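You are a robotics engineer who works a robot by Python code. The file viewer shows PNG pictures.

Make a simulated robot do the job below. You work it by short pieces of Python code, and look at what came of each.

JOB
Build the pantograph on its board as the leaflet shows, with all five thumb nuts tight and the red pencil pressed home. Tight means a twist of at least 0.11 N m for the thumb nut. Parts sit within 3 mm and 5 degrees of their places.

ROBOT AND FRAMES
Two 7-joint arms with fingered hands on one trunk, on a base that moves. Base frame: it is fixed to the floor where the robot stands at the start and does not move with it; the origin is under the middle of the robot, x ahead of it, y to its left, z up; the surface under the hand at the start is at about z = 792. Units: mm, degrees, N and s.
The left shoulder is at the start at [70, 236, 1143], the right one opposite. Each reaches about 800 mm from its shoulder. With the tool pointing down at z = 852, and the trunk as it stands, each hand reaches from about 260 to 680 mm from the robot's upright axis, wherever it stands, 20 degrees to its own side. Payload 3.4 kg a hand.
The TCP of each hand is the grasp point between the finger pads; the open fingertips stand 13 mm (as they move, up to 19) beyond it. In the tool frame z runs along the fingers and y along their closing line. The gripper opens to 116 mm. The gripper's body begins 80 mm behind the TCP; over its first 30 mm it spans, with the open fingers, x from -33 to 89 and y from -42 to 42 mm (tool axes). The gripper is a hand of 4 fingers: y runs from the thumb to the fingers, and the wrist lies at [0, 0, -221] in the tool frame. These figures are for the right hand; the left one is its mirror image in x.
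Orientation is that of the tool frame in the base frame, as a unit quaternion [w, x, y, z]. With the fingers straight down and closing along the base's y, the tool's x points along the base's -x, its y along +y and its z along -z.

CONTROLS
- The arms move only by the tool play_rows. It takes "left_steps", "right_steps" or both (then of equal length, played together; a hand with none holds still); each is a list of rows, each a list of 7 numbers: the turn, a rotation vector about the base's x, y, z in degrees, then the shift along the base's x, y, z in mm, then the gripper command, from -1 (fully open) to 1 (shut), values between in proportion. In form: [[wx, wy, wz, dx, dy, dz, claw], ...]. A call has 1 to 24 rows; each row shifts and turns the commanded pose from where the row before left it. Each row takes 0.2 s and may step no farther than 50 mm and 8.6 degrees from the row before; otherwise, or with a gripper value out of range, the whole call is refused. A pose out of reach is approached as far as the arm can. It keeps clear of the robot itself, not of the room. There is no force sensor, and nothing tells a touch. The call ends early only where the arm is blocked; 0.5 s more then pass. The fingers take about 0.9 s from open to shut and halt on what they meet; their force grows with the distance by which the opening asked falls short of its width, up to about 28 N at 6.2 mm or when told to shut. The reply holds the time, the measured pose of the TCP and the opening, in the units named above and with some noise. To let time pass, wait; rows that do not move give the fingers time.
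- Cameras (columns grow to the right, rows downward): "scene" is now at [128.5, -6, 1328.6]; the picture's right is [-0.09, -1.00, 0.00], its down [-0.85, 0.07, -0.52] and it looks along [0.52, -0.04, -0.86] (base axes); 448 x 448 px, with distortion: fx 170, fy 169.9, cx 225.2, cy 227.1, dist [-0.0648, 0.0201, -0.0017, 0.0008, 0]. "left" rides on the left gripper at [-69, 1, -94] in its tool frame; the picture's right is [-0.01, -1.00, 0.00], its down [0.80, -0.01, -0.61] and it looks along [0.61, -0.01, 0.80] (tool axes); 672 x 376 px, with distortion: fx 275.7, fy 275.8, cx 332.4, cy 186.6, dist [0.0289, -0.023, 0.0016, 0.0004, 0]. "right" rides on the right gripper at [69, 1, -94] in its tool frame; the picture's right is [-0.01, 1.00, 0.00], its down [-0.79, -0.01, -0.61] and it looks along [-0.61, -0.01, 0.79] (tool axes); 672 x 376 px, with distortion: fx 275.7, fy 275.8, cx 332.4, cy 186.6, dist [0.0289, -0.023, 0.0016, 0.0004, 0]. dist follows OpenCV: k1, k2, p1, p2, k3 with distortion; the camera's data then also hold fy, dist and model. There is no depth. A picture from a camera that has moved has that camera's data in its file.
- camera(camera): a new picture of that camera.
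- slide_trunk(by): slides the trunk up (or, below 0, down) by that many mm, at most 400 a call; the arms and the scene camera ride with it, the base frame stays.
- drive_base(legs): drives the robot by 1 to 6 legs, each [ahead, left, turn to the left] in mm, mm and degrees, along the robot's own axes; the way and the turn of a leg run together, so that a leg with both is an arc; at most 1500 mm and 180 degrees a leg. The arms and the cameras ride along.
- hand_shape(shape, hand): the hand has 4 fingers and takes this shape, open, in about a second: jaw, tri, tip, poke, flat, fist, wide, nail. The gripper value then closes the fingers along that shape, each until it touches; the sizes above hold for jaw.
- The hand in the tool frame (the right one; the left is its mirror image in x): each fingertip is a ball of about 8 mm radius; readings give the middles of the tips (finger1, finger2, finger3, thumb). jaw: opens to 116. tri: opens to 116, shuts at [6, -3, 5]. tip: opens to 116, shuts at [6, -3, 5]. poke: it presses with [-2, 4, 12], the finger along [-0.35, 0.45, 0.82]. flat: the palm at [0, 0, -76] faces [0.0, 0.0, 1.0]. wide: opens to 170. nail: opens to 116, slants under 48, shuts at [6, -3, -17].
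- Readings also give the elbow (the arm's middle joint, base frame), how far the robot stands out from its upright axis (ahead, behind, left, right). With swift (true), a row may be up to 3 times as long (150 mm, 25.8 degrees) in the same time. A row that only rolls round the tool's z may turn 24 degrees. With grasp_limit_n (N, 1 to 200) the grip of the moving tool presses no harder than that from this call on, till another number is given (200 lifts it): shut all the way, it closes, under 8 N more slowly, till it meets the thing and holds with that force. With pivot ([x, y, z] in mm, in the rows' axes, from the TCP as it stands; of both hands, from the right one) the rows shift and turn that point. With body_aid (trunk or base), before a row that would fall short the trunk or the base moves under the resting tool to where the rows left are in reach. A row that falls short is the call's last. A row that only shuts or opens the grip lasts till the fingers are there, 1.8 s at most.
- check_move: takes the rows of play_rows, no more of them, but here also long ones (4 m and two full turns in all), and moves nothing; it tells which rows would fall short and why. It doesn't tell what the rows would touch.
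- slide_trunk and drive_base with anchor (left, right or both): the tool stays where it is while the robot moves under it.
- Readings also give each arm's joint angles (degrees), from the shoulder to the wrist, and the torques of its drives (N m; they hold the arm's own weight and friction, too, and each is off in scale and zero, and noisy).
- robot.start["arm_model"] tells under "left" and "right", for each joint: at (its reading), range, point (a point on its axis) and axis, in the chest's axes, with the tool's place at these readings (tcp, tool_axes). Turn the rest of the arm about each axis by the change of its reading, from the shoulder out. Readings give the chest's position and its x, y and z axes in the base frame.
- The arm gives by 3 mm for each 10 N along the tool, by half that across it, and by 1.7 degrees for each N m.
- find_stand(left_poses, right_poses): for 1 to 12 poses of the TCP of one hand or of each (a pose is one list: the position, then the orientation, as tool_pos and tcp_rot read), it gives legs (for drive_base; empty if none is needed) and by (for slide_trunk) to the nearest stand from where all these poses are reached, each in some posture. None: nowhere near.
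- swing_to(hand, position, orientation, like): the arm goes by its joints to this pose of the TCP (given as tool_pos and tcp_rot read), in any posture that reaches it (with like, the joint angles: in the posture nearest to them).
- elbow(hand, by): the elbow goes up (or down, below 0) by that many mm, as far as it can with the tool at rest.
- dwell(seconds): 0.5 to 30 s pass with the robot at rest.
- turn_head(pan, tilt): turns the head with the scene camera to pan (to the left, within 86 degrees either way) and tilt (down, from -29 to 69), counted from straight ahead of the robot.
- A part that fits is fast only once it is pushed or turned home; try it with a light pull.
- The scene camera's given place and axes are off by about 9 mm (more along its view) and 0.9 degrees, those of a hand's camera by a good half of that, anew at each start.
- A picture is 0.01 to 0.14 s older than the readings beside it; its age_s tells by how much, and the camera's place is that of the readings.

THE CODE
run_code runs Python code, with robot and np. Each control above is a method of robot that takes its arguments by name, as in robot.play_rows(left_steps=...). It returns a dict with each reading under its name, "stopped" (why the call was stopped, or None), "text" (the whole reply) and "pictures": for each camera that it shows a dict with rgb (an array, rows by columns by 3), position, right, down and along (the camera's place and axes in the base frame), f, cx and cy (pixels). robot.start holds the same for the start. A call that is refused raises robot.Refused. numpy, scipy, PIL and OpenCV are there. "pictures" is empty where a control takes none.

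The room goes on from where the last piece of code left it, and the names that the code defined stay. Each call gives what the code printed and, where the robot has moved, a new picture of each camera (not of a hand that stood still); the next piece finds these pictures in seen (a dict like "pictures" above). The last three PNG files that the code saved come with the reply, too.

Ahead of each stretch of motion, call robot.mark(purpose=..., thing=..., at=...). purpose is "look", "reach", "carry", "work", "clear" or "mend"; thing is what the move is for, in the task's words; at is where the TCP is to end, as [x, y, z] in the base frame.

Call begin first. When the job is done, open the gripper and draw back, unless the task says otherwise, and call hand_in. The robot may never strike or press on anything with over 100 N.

Request:
begin()

```text
The code runs in /workdir/runs/start0.
time_s: 0.0
left_tool_pos: [513.4, 262.2, 1064.1]
left_tcp_rot: [-0.001, -0.001, 1.0, 0.0]
left_gripper_width: 116.1
left_shape: jaw
left_fingertips: [[-18.8, 65.9, 4.7], [18.8, 65.3, 5.5], [18.6, -66.2, 4.6], [-19.2, -66.2, 4.5]]
left_joint angles: [90.9, 45.6, -65.2, 85.1, -91.7, 115.3, -50.8]
left_joint torques: [10.5, 0.1, 6.02, 0.68, -0.01, -0.15, -0.06]
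left_elbow: [278.0, 413.0, 1160.6]
right_tool_pos: [411.7, -146.8, 1062.9]
right_tcp_rot: [-0.001, 0.0, 1.0, 0.0]
right_gripper_width: 115.7
right_shape: jaw
right_fingertips: [[19.4, 67.1, 5.7], [-19.2, 66.1, 5.2], [-18.7, -65.8, 4.7], [18.4, -66.6, 4.4]]
right_joint angles: [88.8, 41.0, -62.5, 110.3, -81.2, 115.2, 161.0]
right_joint torques: [11.52, 0.75, 7.0, -0.71, 0.01, 0.02, 0.06]
right_elbow: [294.1, -396.5, 1150.8]
trunk travel left (down, up): [-650.0, 290.0]
robot x, y, heading: [1.1, -0.6, 0.2]
stands out: [610.0, 263.0, 488.0, 468.0]
chest position: [2.6, 0.6, 1143.6]
chest axes: [[1.0, 0.0, -0.003], [0.0, 1.0, -0.0003], [0.003, 0.0003, 1.0]]
head pan, tilt: [-4.9, 58.7]
at 0 s; pictures: scene, right, left
```

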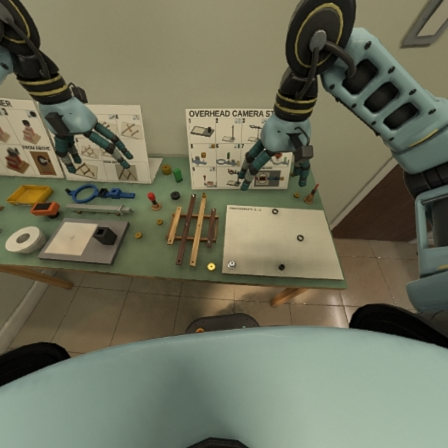

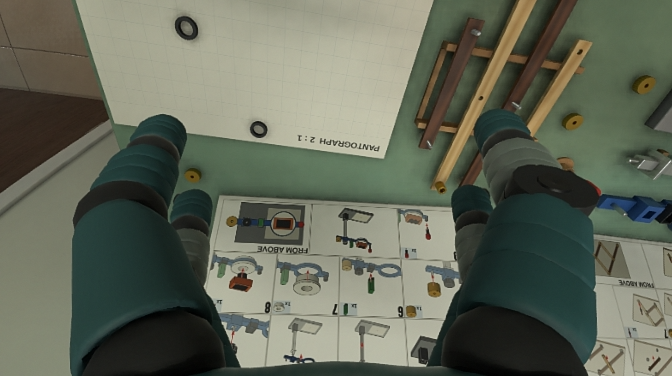

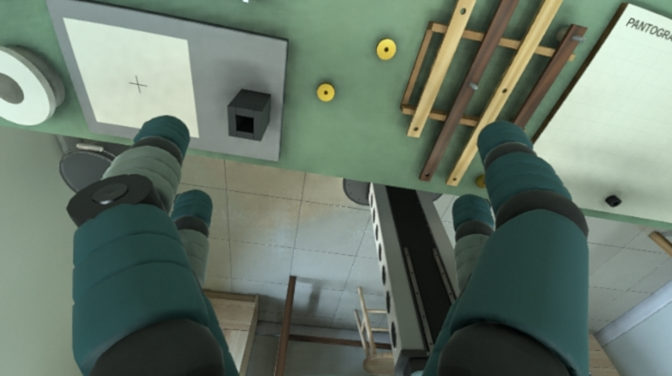

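```python
import cv2, os
from PIL import Image
print(robot.start.keys())
P=robot.start['pictures']
for k,v in P.items():
    print(k,{a:(b if a!='rgb' else b.shape) for a,b in v.items()})
print(robot.start['arm_model'])
def save(rgb,name,box=None,s=3,rot=0):
    im=rgb if box is None else rgb[box[1]:box[3],box[0]:box[2]]
    im=cv2.resize(im,None,fx=s,fy=s,interpolation=cv2.INTER_CUBIC)
    if rot: im=np.rot90(im,rot)
    Image.fromarray(np.ascontiguousarray(im)).save(name)
save(P['scene']['rgb'],'a.png',(0,80,350,300),4)
save(P['right']['rgb'],'b.png',None,2,2)
save(P['left']['rgb'],'c.png',None,2)
```

```text
dict_keys(['stopped', 'text', 'time_s', 'left_tool_pos', 'left_tcp_rot', 'left_gripper_width', 'left_shape', 'left_fingertips', 'left_joint angles', 'left_joint torques', 'left_elbow', 'right_tool_pos', 'right_tcp_rot', 'right_gripper_width', 'right_shape', 'right_fingertips', 'right_joint angles', 'right_joint torques', 'right_elbow', 'trunk travel left (down, up)', 'robot x, y, heading', 'stands out', 'chest position', 'chest axes', 'head pan, tilt', 'pictures', 'arm_model'])
scene {'position': array([ 128.5,   -6. , 1328.6]), 'right': array([-8.540e-02, -9.963e-01,  5.000e-04]), 'down': array([-0.8529,  0.0728, -0.517 ]), 'along': array([ 0.5151, -0.0446, -0.856 ]), 'f': 170.0, 'cx': 225.2, 'cy': 227.1, 'fy': 169.9, 'dist': array([-0.0648,  0.0201, -0.0017,  0.0008,  0.    ]), 'model': 'radial', 'age_s': 0.054, 'rgb': (448, 448, 3)}
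right {'position': array([ 343.1, -146.3, 1157.7]), 'right': array([ 9.8e-03,  1.0e+00, -5.0e-04]), 'down': array([ 0.7948, -0.0075,  0.6068]), 'along': array([ 0.6068, -0.0063, -0.7948]), 'f': 275.7, 'cx': 332.4, 'cy': 186.6, 'fy': 275.8, 'dist': array([ 0.0289, -0.023 ,  0.0016,  0.0004,  0.    ]), 'model': 'radial', 'age_s': 0.038, 'rgb': (376, 672, 3)}
left {'position': array([ 583.3,  261.7, 1158.5]), 'right': array([ 7.7e-03, -1.0e+00,  2.0e-04]), 'down': array([-0.7953, -0.0061,  0.6062]), 'along': array([-0.6062, -0.0048, -0.7953]), 'f': 275.7, 'cx': 332.4, 'cy': 186.6, 'fy': 275.8, 'dist': array([ 0.0289, -0.023 ,  0.0016,  0.0004,  0.    ]), 'model': 'radial', 'age_s': 0.029, 'rgb': (376, 672, 3)}
{'left': {'at': [90.86, 45.58, -65.23, 85.08, -91.74, 115.26, -50.76], 'range': [[-66.0, 170.0], [-23.0, 147.0], [-147.0, 147.0], [2.0, 144.0], [-164.0, 164.0], [-115.0, 115.0], [-172.0, 172.0]], 'point': [[66.6, 168.9, 0.3], [66.6, 235.8, 0.4], [124.0, 294.4, 1.4], [276.3, 412.9, 16.2], [362.6, 379.3, 57.3], [506.7, 261.2, 146.0], [507.0, 261.2, 91.0]], 'axis': [[0.0, -1.0, -0.0003], [-0.018, -0.0003, 0.9998], [-0.6998, -0.7142, -0.0128], [0.3156, -0.293, -0.9025], [-0.6984, 0.5721, -0.4299], [0.6324, 0.7746, 0.0033], [-0.0049, -0.0003, 1.0]], 'slides': [False, False, False, False, False, False, False], 'tcp': [507.8, 261.3, -75.4], 'tool_axes': [[-1.0, -0.0002, -0.0049], [-0.0002, 1.0, 0.0003], [0.0049, 0.0003, -1.0]]}, 'right': {'at': [88.8, 41.01, -62.54, 110.31, -81.16, 115.2, 161.04], 'range': [[-66.0, 170.0], [-23.0, 147.0], [-147.0, 147.0], [2.0, 144.0], [-164.0, 164.0], [-115.0, 115.0], [-172.0, 172.0]], 'point': [[66.6, -169.5, 0.2], [66.6, -236.4, 0.2], [128.5, -290.2, -0.9], [289.8, -396.7, 9.4], [344.4, -324.6, 55.0], [404.6, -148.0, 143.3], [404.9, -148.0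, 88.3]], 'axis': [[0.0, -1.0, -0.0003], [-0.0179, 0.0003, -0.9998], [0.7545, -0.6562, -0.0137], [-0.2866, -0.3482, 0.8925], [0.2919, 0.8556, 0.4275], [-0.9457, 0.325, -0.0047], [0.0051, 0.0002, -1.0]], 'slides': [False, False, False, False, False, False, False], 'tcp': [405.7, -147.9, -78.1], 'tool_axes': [[-1.0, 0.0001, -0.0051], [0.0001, 1.0, 0.0002], [0.0051, 0.0002, -1.0]]}}
at 0 s; pictures: a.png, b.png, c.png
```

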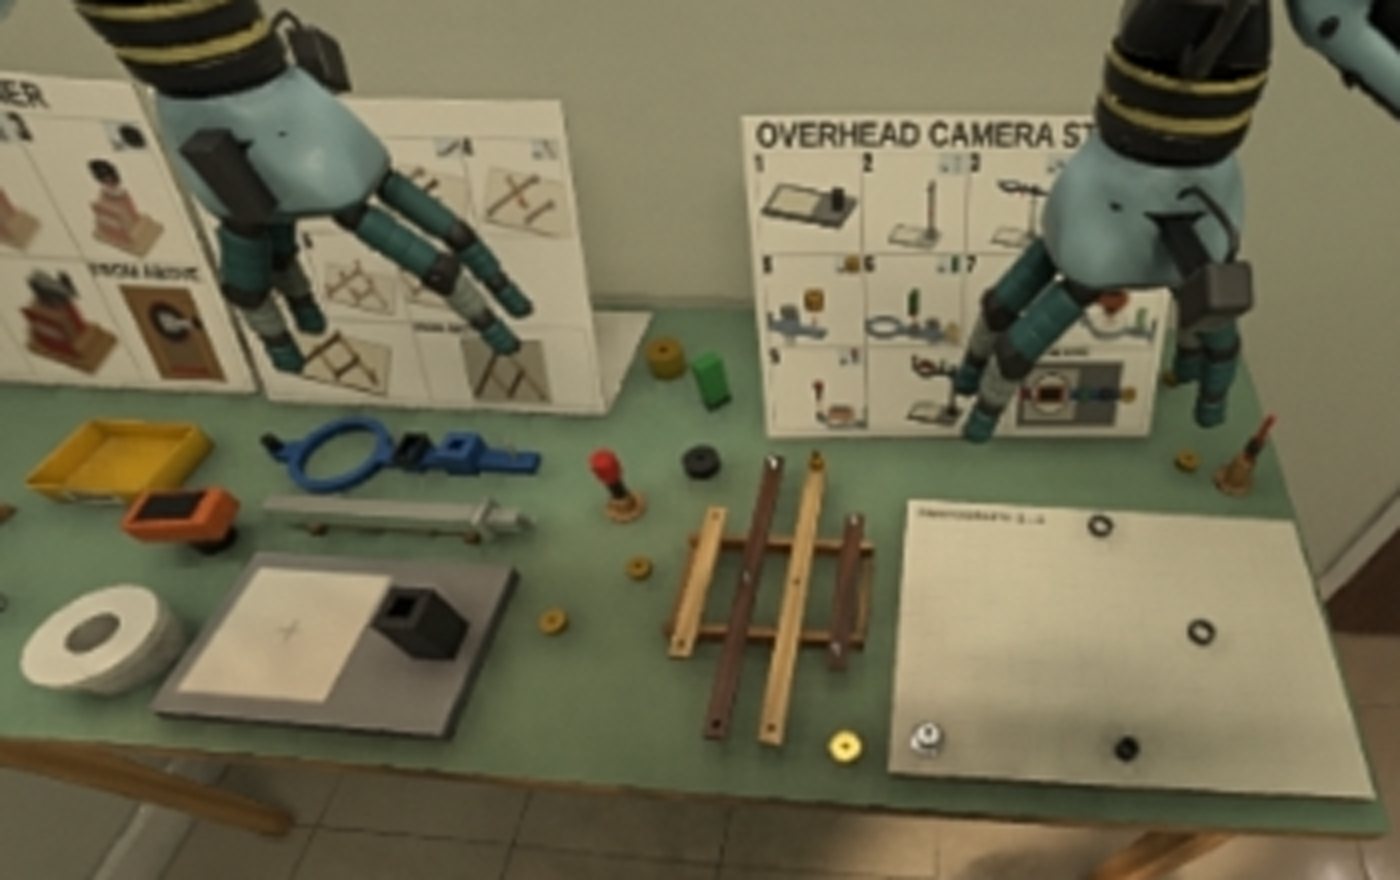

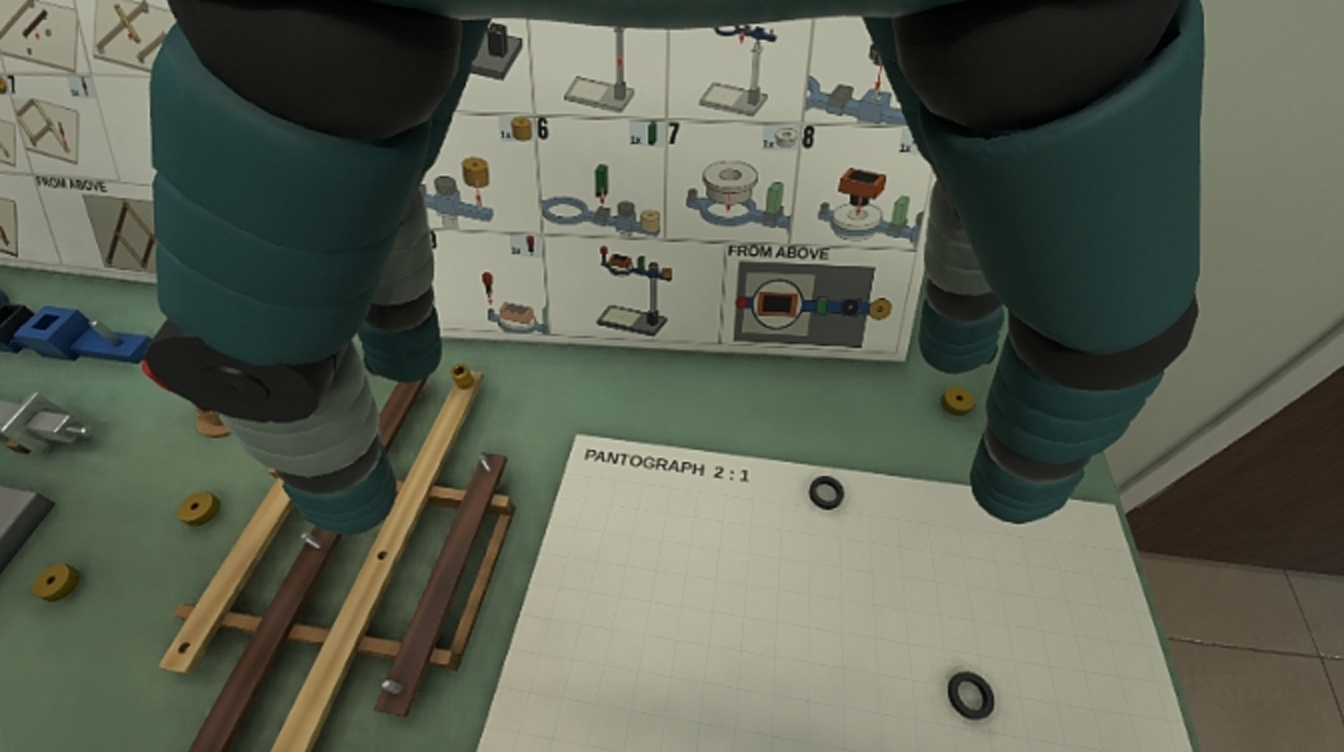

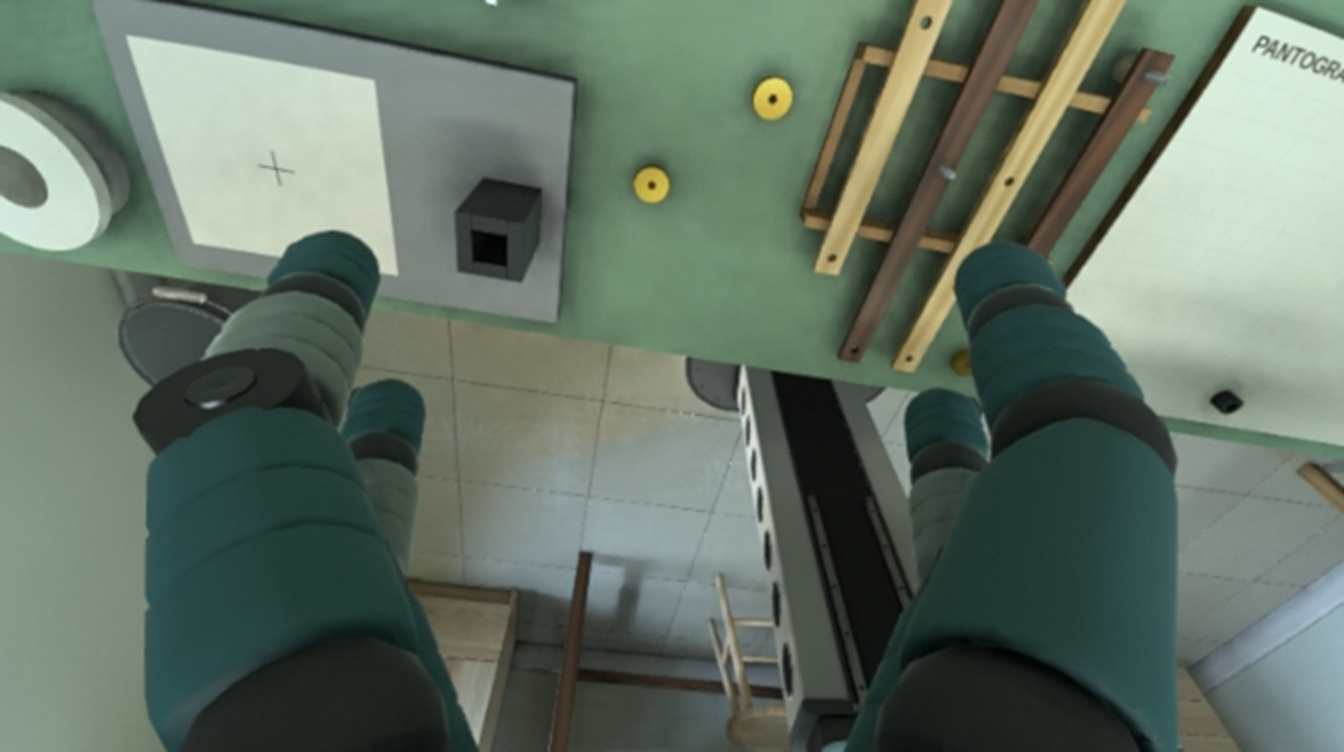

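```python
from scipy.spatial.transform import Rotation as Rot
np.set_printoptions(precision=1,suppress=True,linewidth=150)
def K(c): return np.array([[c['f'],0,c['cx']],[0,c.get('fy',c['f']),c['cy']],[0,0,1.]])
def Rc(c):
    M=np.array([c['right'],c['down'],c['along']],float)
    u,s,vt=np.linalg.svd(M); return u@vt
def ray(c,uv):
    p=cv2.undistortPointsIter(np.array([[uv]],float),K(c),np.array(c['dist'],float),None,None,(3,100,1e-9))[0,0]
    d=Rc(c).T@np.array([p[0],p[1],1.]); return d/np.linalg.norm(d)
def onz(c,uv,z):
    d=ray(c,uv); o=np.array(c['position'],float); return o+d*(z-o[2])/d[2]
def proj(c,X):
    X=np.atleast_2d(np.array(X,float)); Y=(X-np.array(c['position']))@Rc(c).T
    return cv2.projectPoints(Y,np.zeros(3),np.zeros(3),K(c),np.array(c['dist'],float))[0].reshape(-1,2)
def tri(obs):
    A=np.zeros((3,3));b=np.zeros(3)
    for c,uv in obs:
        d=ray(c,uv);M=np.eye(3)-np.outer(d,d);A+=M;b+=M@np.array(c['position'])
    X=np.linalg.solve(A,b)
    return X,[np.round(proj(c,X)[0]-np.array(uv),1) for c,uv in obs]
def ortho(c,x0,x1,y0,y1,z,s=3,name=None,grid=50):
    # top view: up = +x, left = +y
    xs=np.arange(x1,x0,-1/s); ys=np.arange(y1,y0,-1/s)
    XX,YY=np.meshgrid(xs,ys,indexing='ij')
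    X=np.stack([XX,YY,np.full_like(XX,z)],-1).reshape(-1,3)
    Y=(X-np.array(c['position']))@Rc(c).T
    x=Y[:,0]/Y[:,2];y=Y[:,1]/Y[:,2];k1,k2,p1,p2,k3=c['dist'];r2=x*x+y*y;f=1+k1*r2+k2*r2*r2+k3*r2**3
    u=(x*f+2*p1*x*y+p2*(r2+2*x*x))*c['f']+c['cx'];v=(y*f+p1*(r2+2*y*y)+2*p2*x*y)*c.get('fy',c['f'])+c['cy']
    bad=(Y[:,2]<=1)|(r2>2.6);u[bad]=-10
    im=cv2.remap(c['rgb'],u.reshape(XX.shape).astype('f4'),v.reshape(XX.shape).astype('f4'),cv2.INTER_CUBIC)
    if grid:
        for gx in np.arange(np.ceil(x0/grid)*grid,x1,grid):
            r=int(round((x1-gx)*s)); cv2.line(im,(0,r),(12,r),(255,0,0),1); cv2.putText(im,'%g'%gx,(14,r+4),0,0.4,(255,0,0),1)
            for gy in np.arange(np.ceil(y0/grid)*grid,y1,grid):
                q=int(round((y1-gy)*s)); cv2.drawMarker(im,(q,r),(255,0,0),cv2.MARKER_CROSS,5,1)
        for gy in np.arange(np.ceil(y0/grid)*grid,y1,grid):
            q=int(round((y1-gy)*s)); cv2.putText(im,'%g'%gy,(q-12,12),0,0.4,(255,0,0),1)
    if name: Image.fromarray(im).save(name)
    return im
S0,R0,L0=P['scene'],P['right'],P['left']
ortho(S0,220,760,-450,650,792,1.4,'a.png')
ortho(R0,300,700,-450,250,792,2,'b.png')
ortho(L0,220,520,-250,450,792,2,'c.png');
```

```text
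at 0 s; pictures: a.png, b.png, c.png
```

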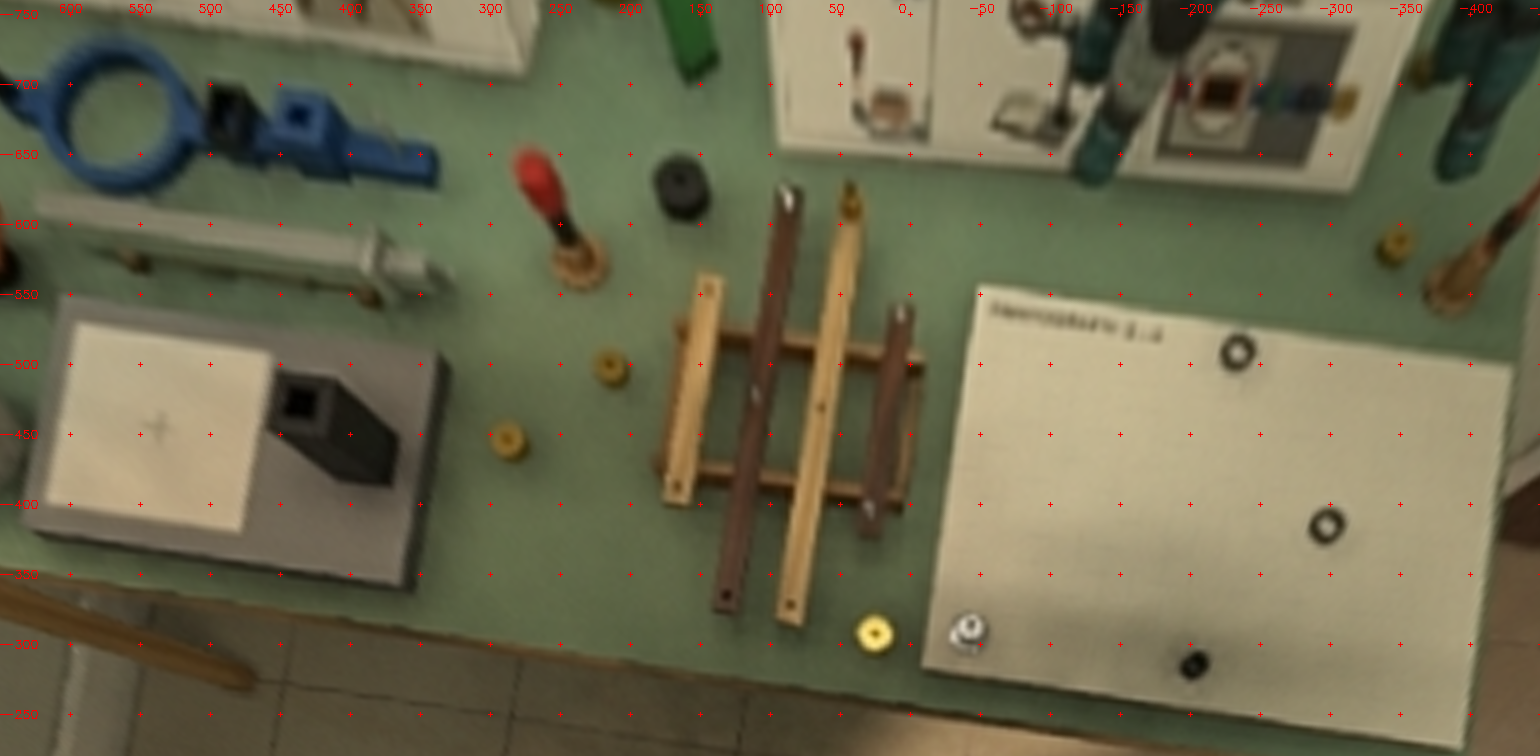

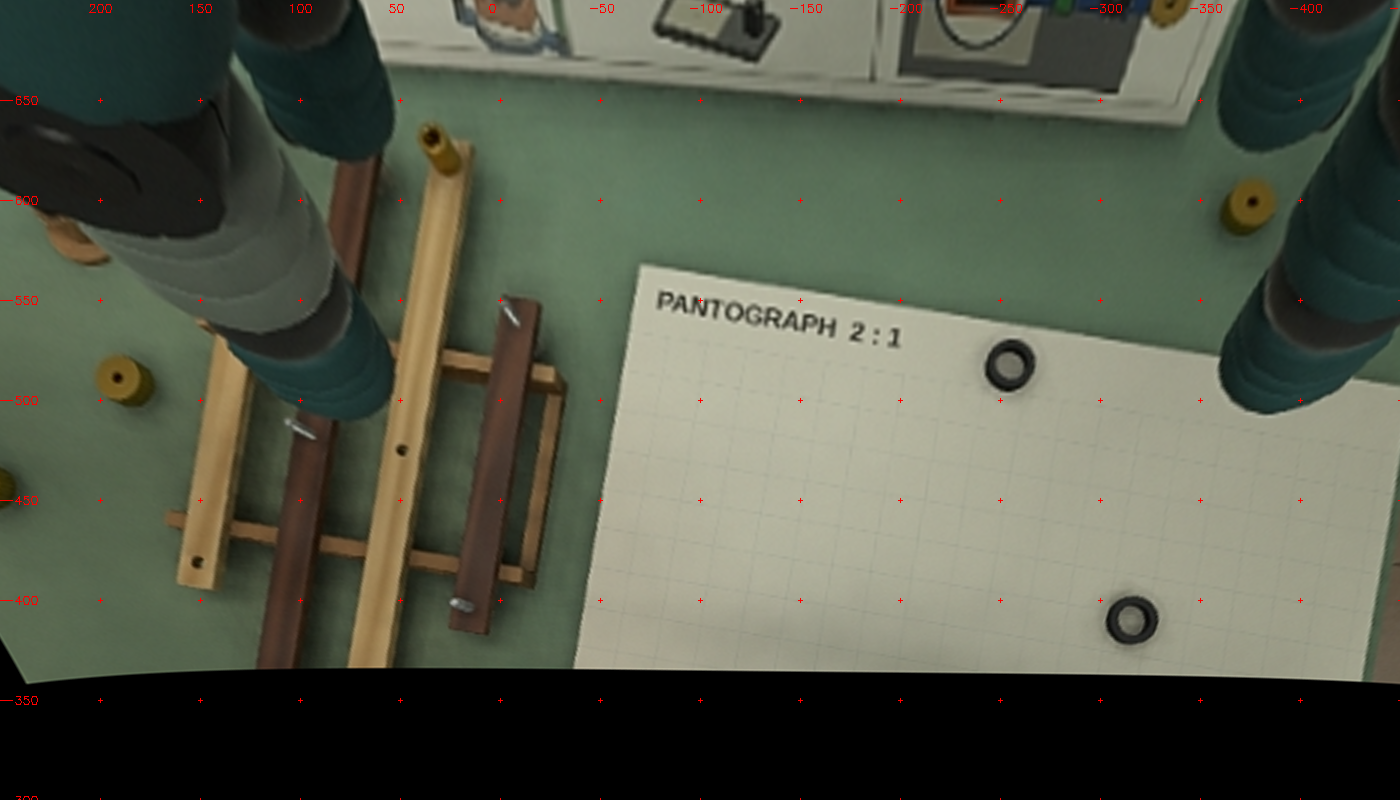

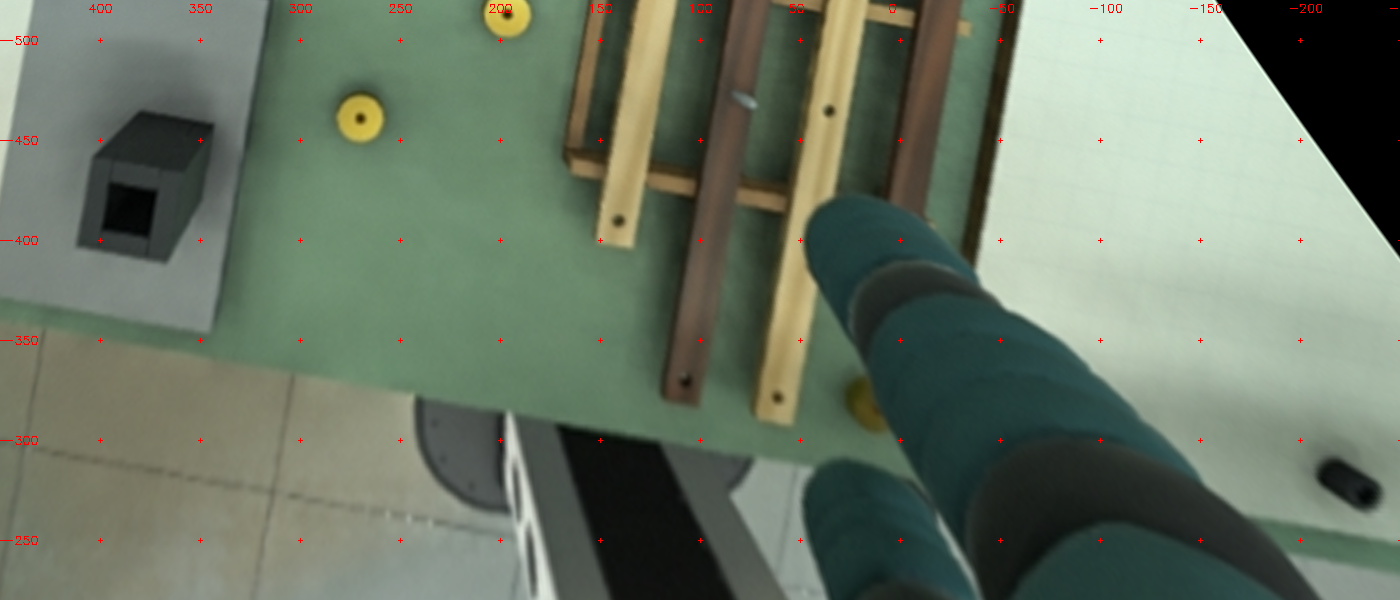

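```python
def q2R(q): return Rot.from_quat([q[1],q[2],q[3],q[0]])
def R2q(R): x,y,z,w=R.as_quat(); return [float(w),float(x),float(y),float(z)]
DOWN=Rot.from_quat([0,1,0,0])
def yawR(a,pitch=0,roll=0): return Rot.from_euler('z',a,degrees=True)*Rot.from_euler('y',pitch,degrees=True)*Rot.from_euler('x',roll,degrees=True)*DOWN
st=robot.start
cmd={h:dict(p=np.array(st[h+'_tool_pos'],float),R=q2R(st[h+'_tcp_rot']),g=-1.0) for h in('left','right')}
last=st
def plan(h,wps,v=40,w=7.5,start=None,ease=True):
    # wps: list of (p,R,g) ; None keeps
    s=start or cmd[h]; p=s['p'].copy();R=s['R'];g=s['g'];rows=[]
    for wp in wps:
        p1=p if wp[0] is None else np.array(wp[0],float); R1=R if wp[1] is None else wp[1]; g1=g if wp[2] is None else wp[2]
        vv=wp[3] if len(wp)>3 else v
        rv=(R1*R.inv()).as_rotvec(degrees=True); d=p1-p
        n=int(max(1,np.ceil(np.linalg.norm(d)/vv-1e-6),np.ceil(np.linalg.norm(rv)/w-1e-6)))
        for i in range(n): rows.append([*(rv/n),*(d/n),g+(g1-g)*(i+1)/n])
        p,R,g=p1,R1,g1
    return [[float(x) for x in r] for r in rows]
def apply(h,rows):
    for r in rows:
        cmd[h]['R']=Rot.from_rotvec(r[:3],degrees=True)*cmd[h]['R']; cmd[h]['p']=cmd[h]['p']+np.array(r[3:6]); cmd[h]['g']=r[6]
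def rep(h,r=None):
    r=r or last
    p=np.array(r[h+'_tool_pos']);R=q2R(r[h+'_tcp_rot'])
    print(h,'t',r['time_s'],'pos',p,'err',p-cmd[h]['p'],'rerr',(R*cmd[h]['R'].inv()).as_rotvec(degrees=True),'w',r[h+'_gripper_width'],'J',np.array(r[h+'_joint angles']),'T',r[h+'_joint torques'],'stop',r['stopped'])
def play(left=None,right=None,quiet=False,**kw):
    global last
    n=max(len(left or []),len(right or []))
    d={}
    for h,rows in(('left',left),('right',right)):
        if rows:
            rows=list(rows)+[[0,0,0,0,0,0,rows[-1][6]]]*(n-len(rows)); d[h]=rows
    for i in range(0,n,24):
        last=robot.play_rows(**{h+'_steps':rows[i:i+24] for h,rows in d.items()},**kw)
        for h,rows in d.items(): apply(h,rows[i:i+24])
        if last['stopped']:
            print('STOPPED',last['text']); break
    if not quiet:
        for h in d: rep(h)
    return last
def go(h,wps,v=40,w=7.5,quiet=False,**kw): return play(**{h:plan(h,wps,v,w)},quiet=quiet,**kw)
def chk(h,wps,start=None):
    r=robot.check_move(**{h+'_steps':plan(h,wps,v=150,w=30)}); print(r['text']); return r
for uv in [(152,183),(67,180)]: print(onz(S0,uv,792))
print(onz(R0,(129*0+672-0,0),792))
print(tri([(S0,(186,109)),(S0,(186,109))]) if 0 else '')
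a=onz(S0,(152,183),792);b=onz(S0,(67,180),792);e=(b-a)/np.linalg.norm(b-a);print(e)
# top right corner: lies in the plane through a that is normal to e
d=ray(S0,(140,105));o=S0['position'];t=((a-o)@e)/(d@e);print(o+t*d)
for pos,pit in [([520,430,1060],-85),([540,430,1020],-90)]:
    chk('left',[(pos,yawR(-7,pit),None)])
```

```text
[707.4 271.3 792. ]
[769.5 682.4 792. ]
[358.6 238.  792. ]

[0.1 1.  0. ]
[ 853.4  249.2 1043.2]
every row is in reach
left fingertips at the last pose, as now bent (base frame): [[534.0, 494.0, 1080.0], [531.0, 494.0, 1042.0], [515.0, 363.0, 1042.0], [518.0, 363.0, 1079.0]]
left hand would fall short: row 4 (row 4: joint 3, 5 at its end (1 is at the shoulder); short by 6.0 mm and 3.0 degrees; another posture of the arm reaches the last pose; with body_aid the robot looks for a place from which the rows are in reach)
left fingertips at the last pose, as now bent (base frame): [[553.0, 494.0, 1040.0], [553.0, 494.0, 1002.0], [537.0, 363.0, 1002.0], [537.0, 363.0, 1040.0]]
at 0 s; pictures: scene
```

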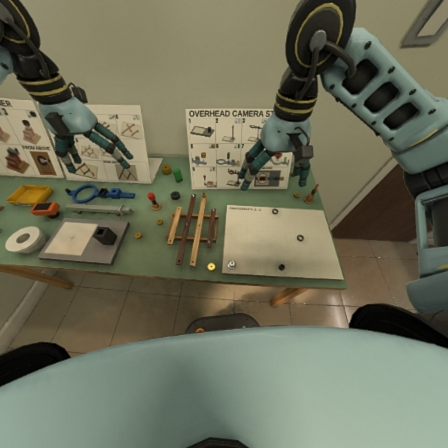

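```python
def campose(h,p,R):
    c=dict(P[h]); R0_=q2R(st[h+'_tcp_rot']); p0=np.array(st[h+'_tool_pos'])
    D=R*R0_.inv()
    c['position']=np.array(p)+D.apply(np.array(c['position'])-p0)
    for k in('right','down','along'): c[k]=D.apply(c[k])
    return c
cor=[[717,253,792],[780,665,792],[863,231,1043],[926,643,1043]]
for pos,pit in [([620,460,1030],-80),([630,470,1030],-75),([640,470,1010],-80)]:
    R=yawR(-8,pit); c=campose('left',pos,R); print(c['position'],proj(c,cor).tolist())
    chk('left',[(pos,R,None)])
```

```text
[ 539.7  470.6 1115.1] [[471.5734239076121, 237.7126657301935], [165.84184380453635, 233.44851919089515], [513.8093997175561, -10.747548482275448], [122.95412850945118, -13.748172565874796]]
left hand would fall short: row 3 (row 3: the arm can't take that pose from this posture; short by 6.0 mm and 2.0 degrees; another posture of the arm reaches the last pose; with body_aid the robot looks for a place from which the rows are in reach)
left fingertips at the last pose, as now bent (base frame): [[637.0, 523.0, 1049.0], [630.0, 524.0, 1012.0], [612.0, 394.0, 1011.0], [618.0, 393.0, 1049.0]]
[ 557.3  479.6 1121.8] [[479.97942412750467, 225.88229573703939], [174.10459812203928, 221.43655491847915], [540.4710215877974, -34.856573868376046], [116.89757458853191, -38.67793975720673]]
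every row is in reach
left fingertips at the last pose, as now bent (base frame): [[648.0, 533.0, 1048.0], [639.0, 535.0, 1011.0], [620.0, 404.0, 1011.0], [630.0, 403.0, 1048.0]]
[ 559.7  480.6 1095.1] [[492.6956407405661, 241.75358294652148], [163.05764139289556, 237.04464228842397], [544.3736630103931, -29.543159314219565], [115.86246750495107, -33.04822974121109]]
every row is in reach
left fingertips at the last pose, as now bent (base frame): [[657.0, 534.0, 1029.0], [650.0, 535.0, 992.0], [632.0, 404.0, 992.0], [638.0, 403.0, 1029.0]]
at 0 s; pictures: scene
```

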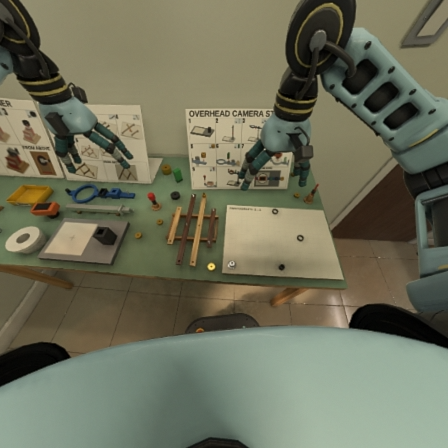

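```python
R=yawR(-8,-83);pos=[645,465,1005]
r=robot.check_move(left_steps=plan('left',[(pos,R,None)]));print(r['text'])
if 'every row is in reach' in r['text']:
    robot.mark(purpose='look',thing='leaflet',at=pos)
    go('left',[(pos,R,None)])
    L1=robot.camera(camera='left')['pictures']['left']
    save(L1['rgb'],'a.png',(110,0,560,290),3.4)
```

```text
every row is in reach
left fingertips at the last pose, as now bent (base frame): [[661.0, 529.0, 1025.0], [657.0, 529.0, 987.0], [638.0, 399.0, 987.0], [643.0, 398.0, 1025.0]]
left t 4.0 pos [ 647.8  462.7 1007.4] err [ 2.8 -2.3  2.4] rerr [-0.1  0.3  0.2] w 116.1 J [  27.3   77.1  -36.5   88.7 -145.1   -2.3  -46.4] T [6.75, 8.13, 7.66, 1.1, 0.13, -0.8, -0.08] stop None
at 4 s; pictures: scene, left, a.png
```

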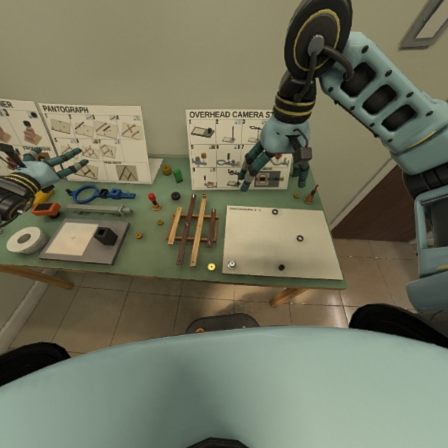

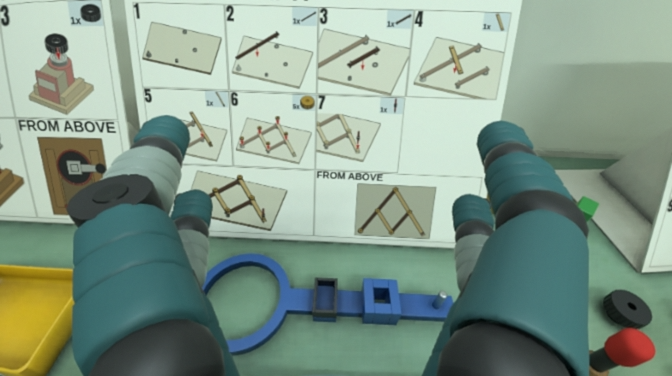

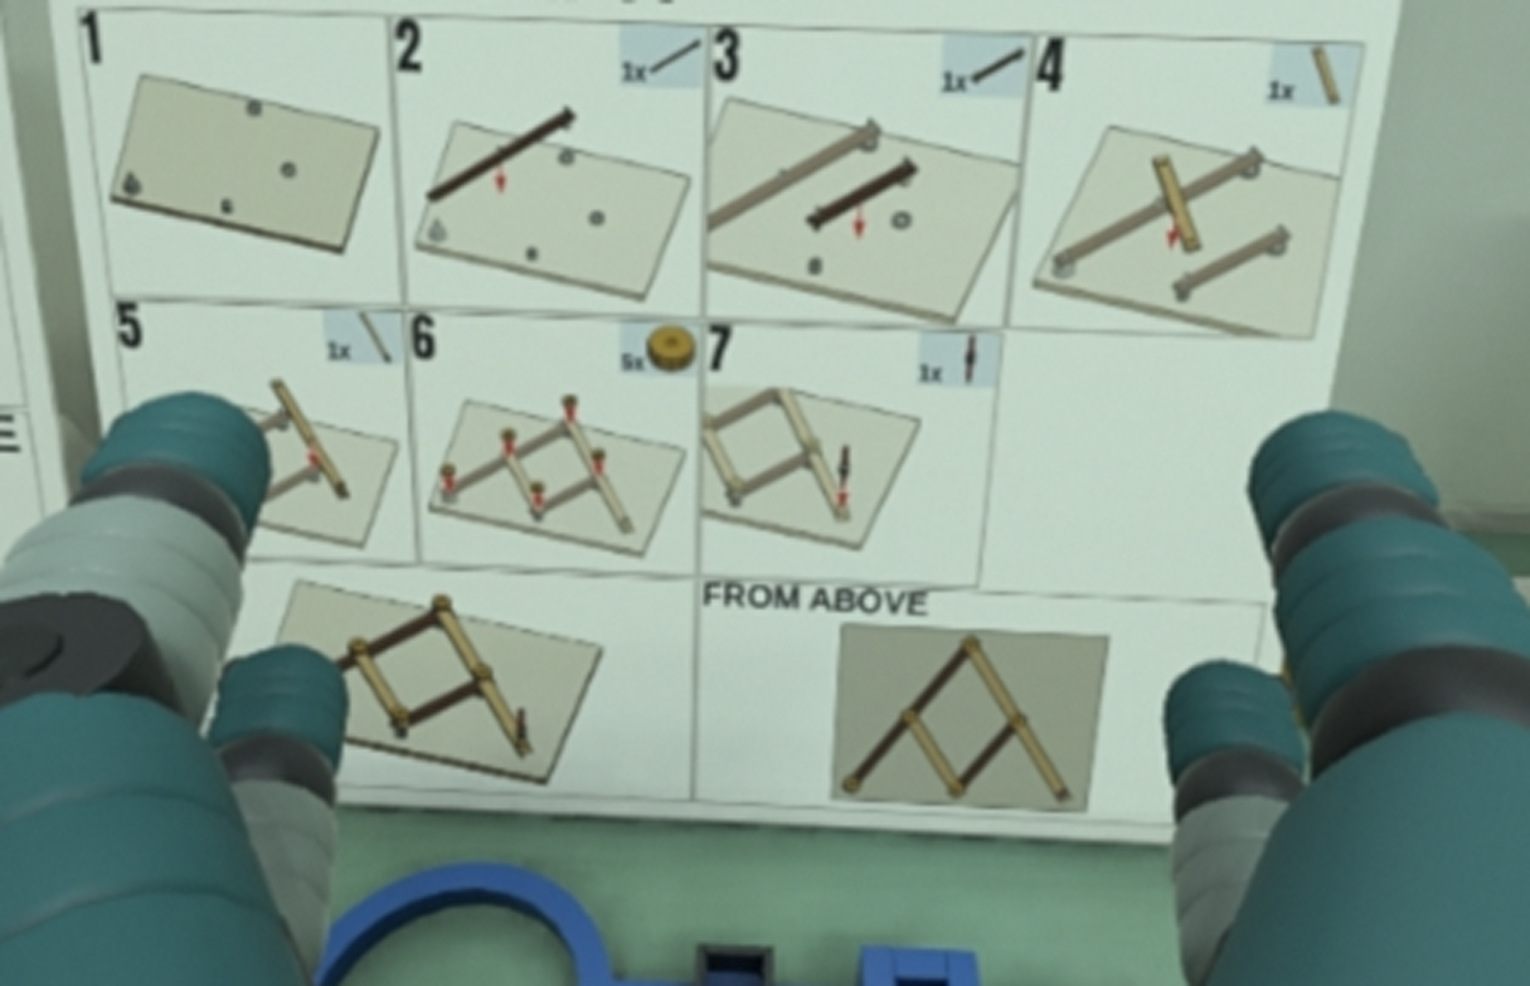

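```python
def snap(cam,n=6):
    cs=[robot.camera(camera=cam)['pictures'][cam] for i in range(n)]
    c=dict(cs[-1]); c['rgb']=np.clip(np.mean([x['rgb'].astype('f4') for x in cs],0)+.5,0,255).astype('u1')
    for k in('position','right','down','along'): c[k]=np.mean([x[k] for x in cs],0)
    c['pstd']=np.std([x['position'] for x in cs],0)
    return c
def sharp(im,s=1.0,a=1.2):
    f=im.astype('f4'); return np.clip(f+a*(f-cv2.GaussianBlur(f,(0,0),s)),0,255).astype('u1')
L1=snap('left',8);print(L1['pstd'])
save(sharp(L1['rgb']),'a.png',(130,0,320,95),8)
save(sharp(L1['rgb']),'b.png',(315,0,515,105),8)
save(sharp(L1['rgb']),'c.png',(175,88,445,245),6)
```

```text
[0. 0. 0.]
at 4 s; pictures: a.png, b.png, c.png
```

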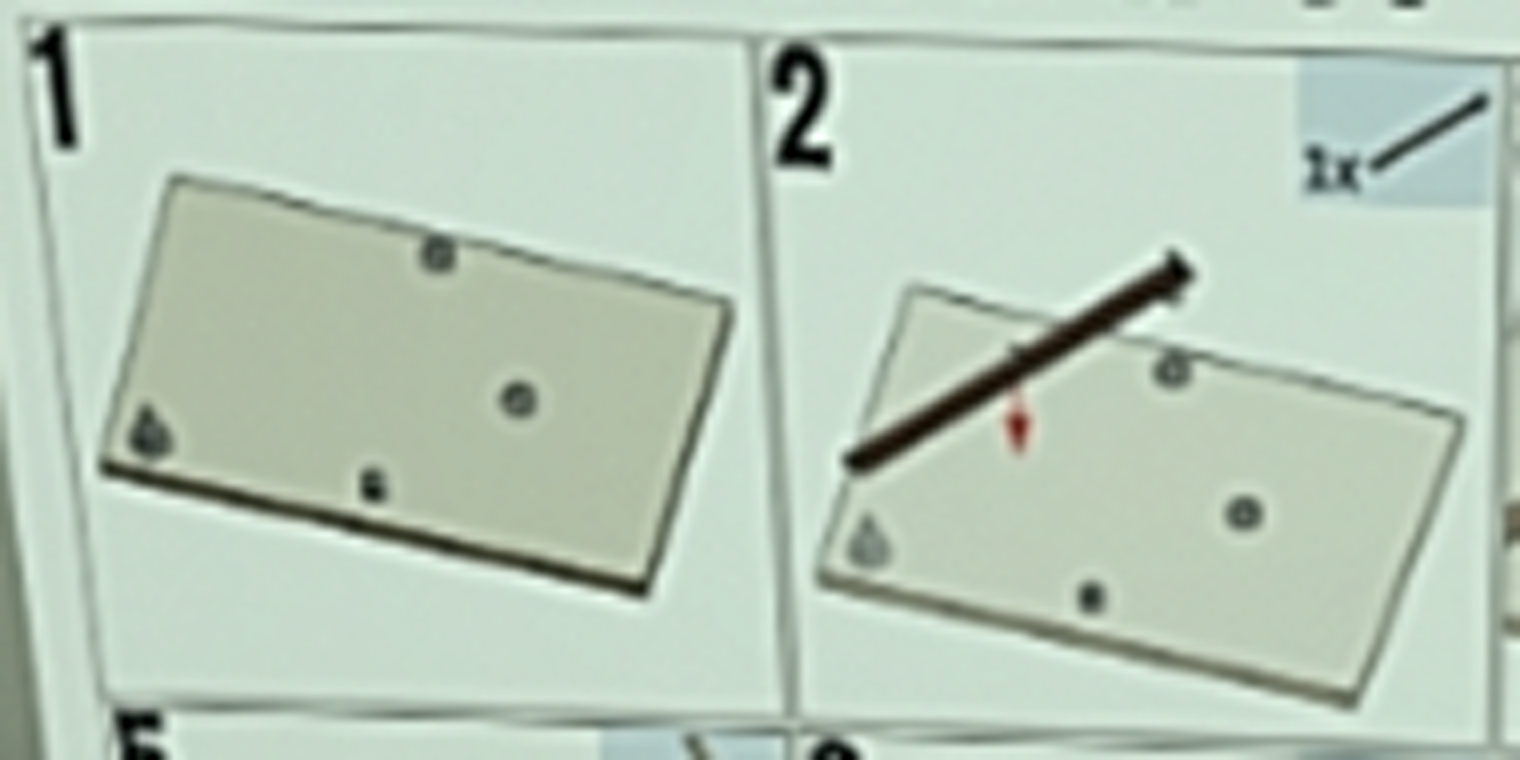

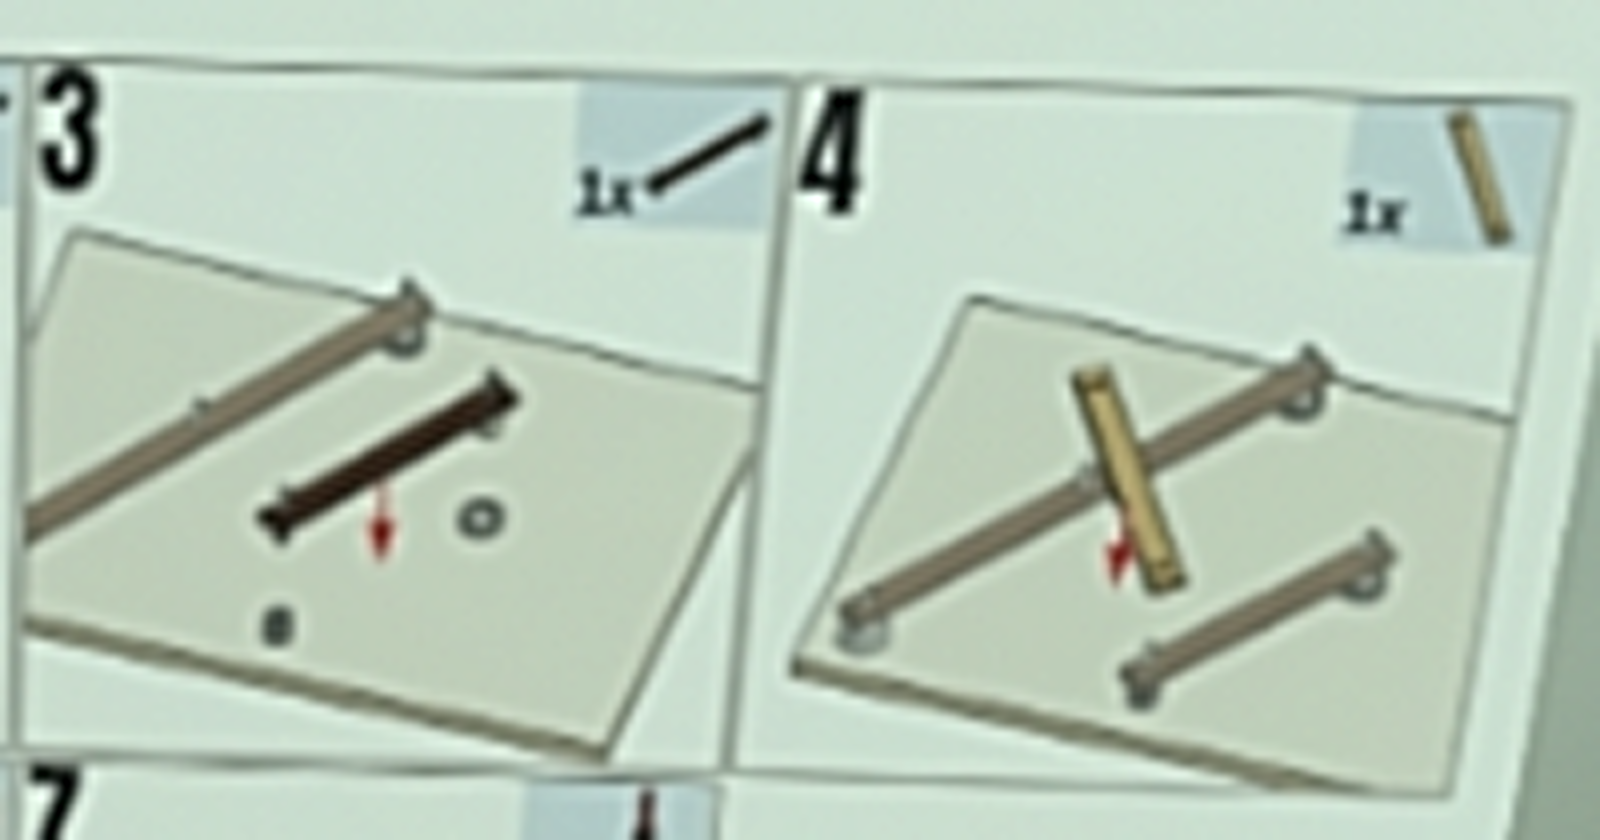

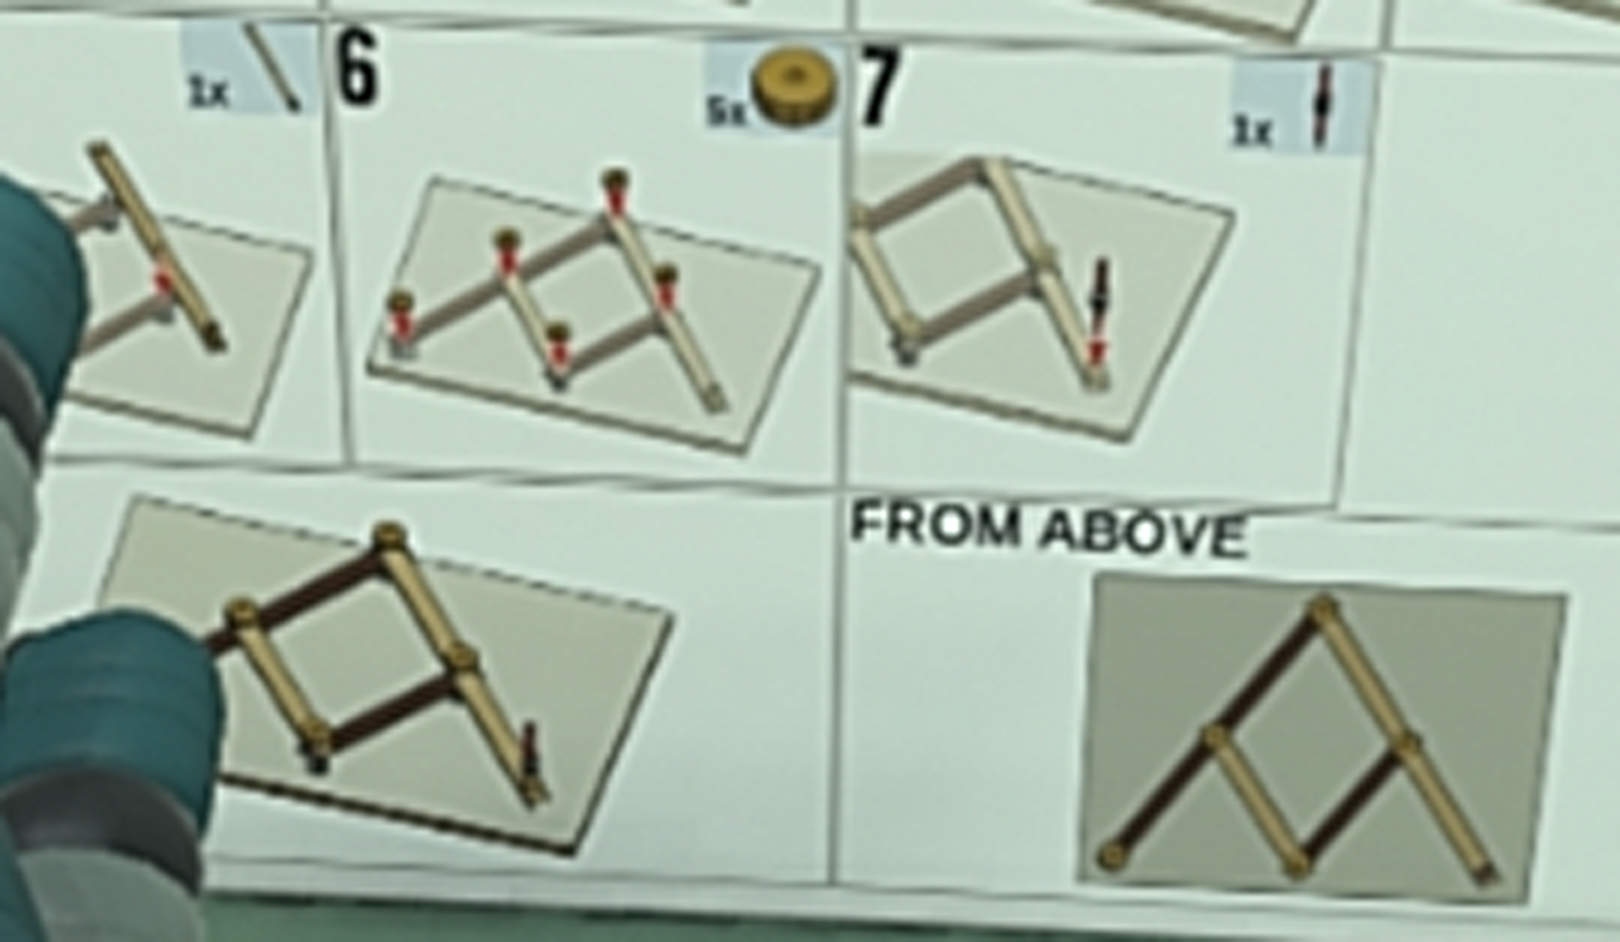

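```python
rs=[robot.camera(camera='right') for i in range(4)]
print(rs[0]['text'])
for r in rs: print(r.get('right_tool_pos'),r.get('right_tcp_rot'),r['pictures']['right']['position'],r['pictures']['right']['along'].tolist(),r.get('right_joint torques'))
print(np.std(rs[0]['pictures']['right']['rgb'].astype(float)-rs[1]['pictures']['right']['rgb']))
R0=snap('right',8);S1=snap('scene',8)
save(sharp(R0['rgb'][::-1,::-1]),'a.png',(60,160,300,376),6)
save(sharp(S1['rgb']),'b.png',(215,150,350,290),8)
```

```text
taken
None None [ 342.3 -144.9 1157.4] [0.6047, -0.0068, -0.7965] None
None None [ 342.3 -144.9 1157.4] [0.6047, -0.0068, -0.7965] None
None None [ 342.3 -144.9 1157.4] [0.6047, -0.0068, -0.7965] None
None None [ 342.3 -144.9 1157.4] [0.6047, -0.0068, -0.7965] None
2.4066924531446383
at 4 s; pictures: a.png, b.png
```

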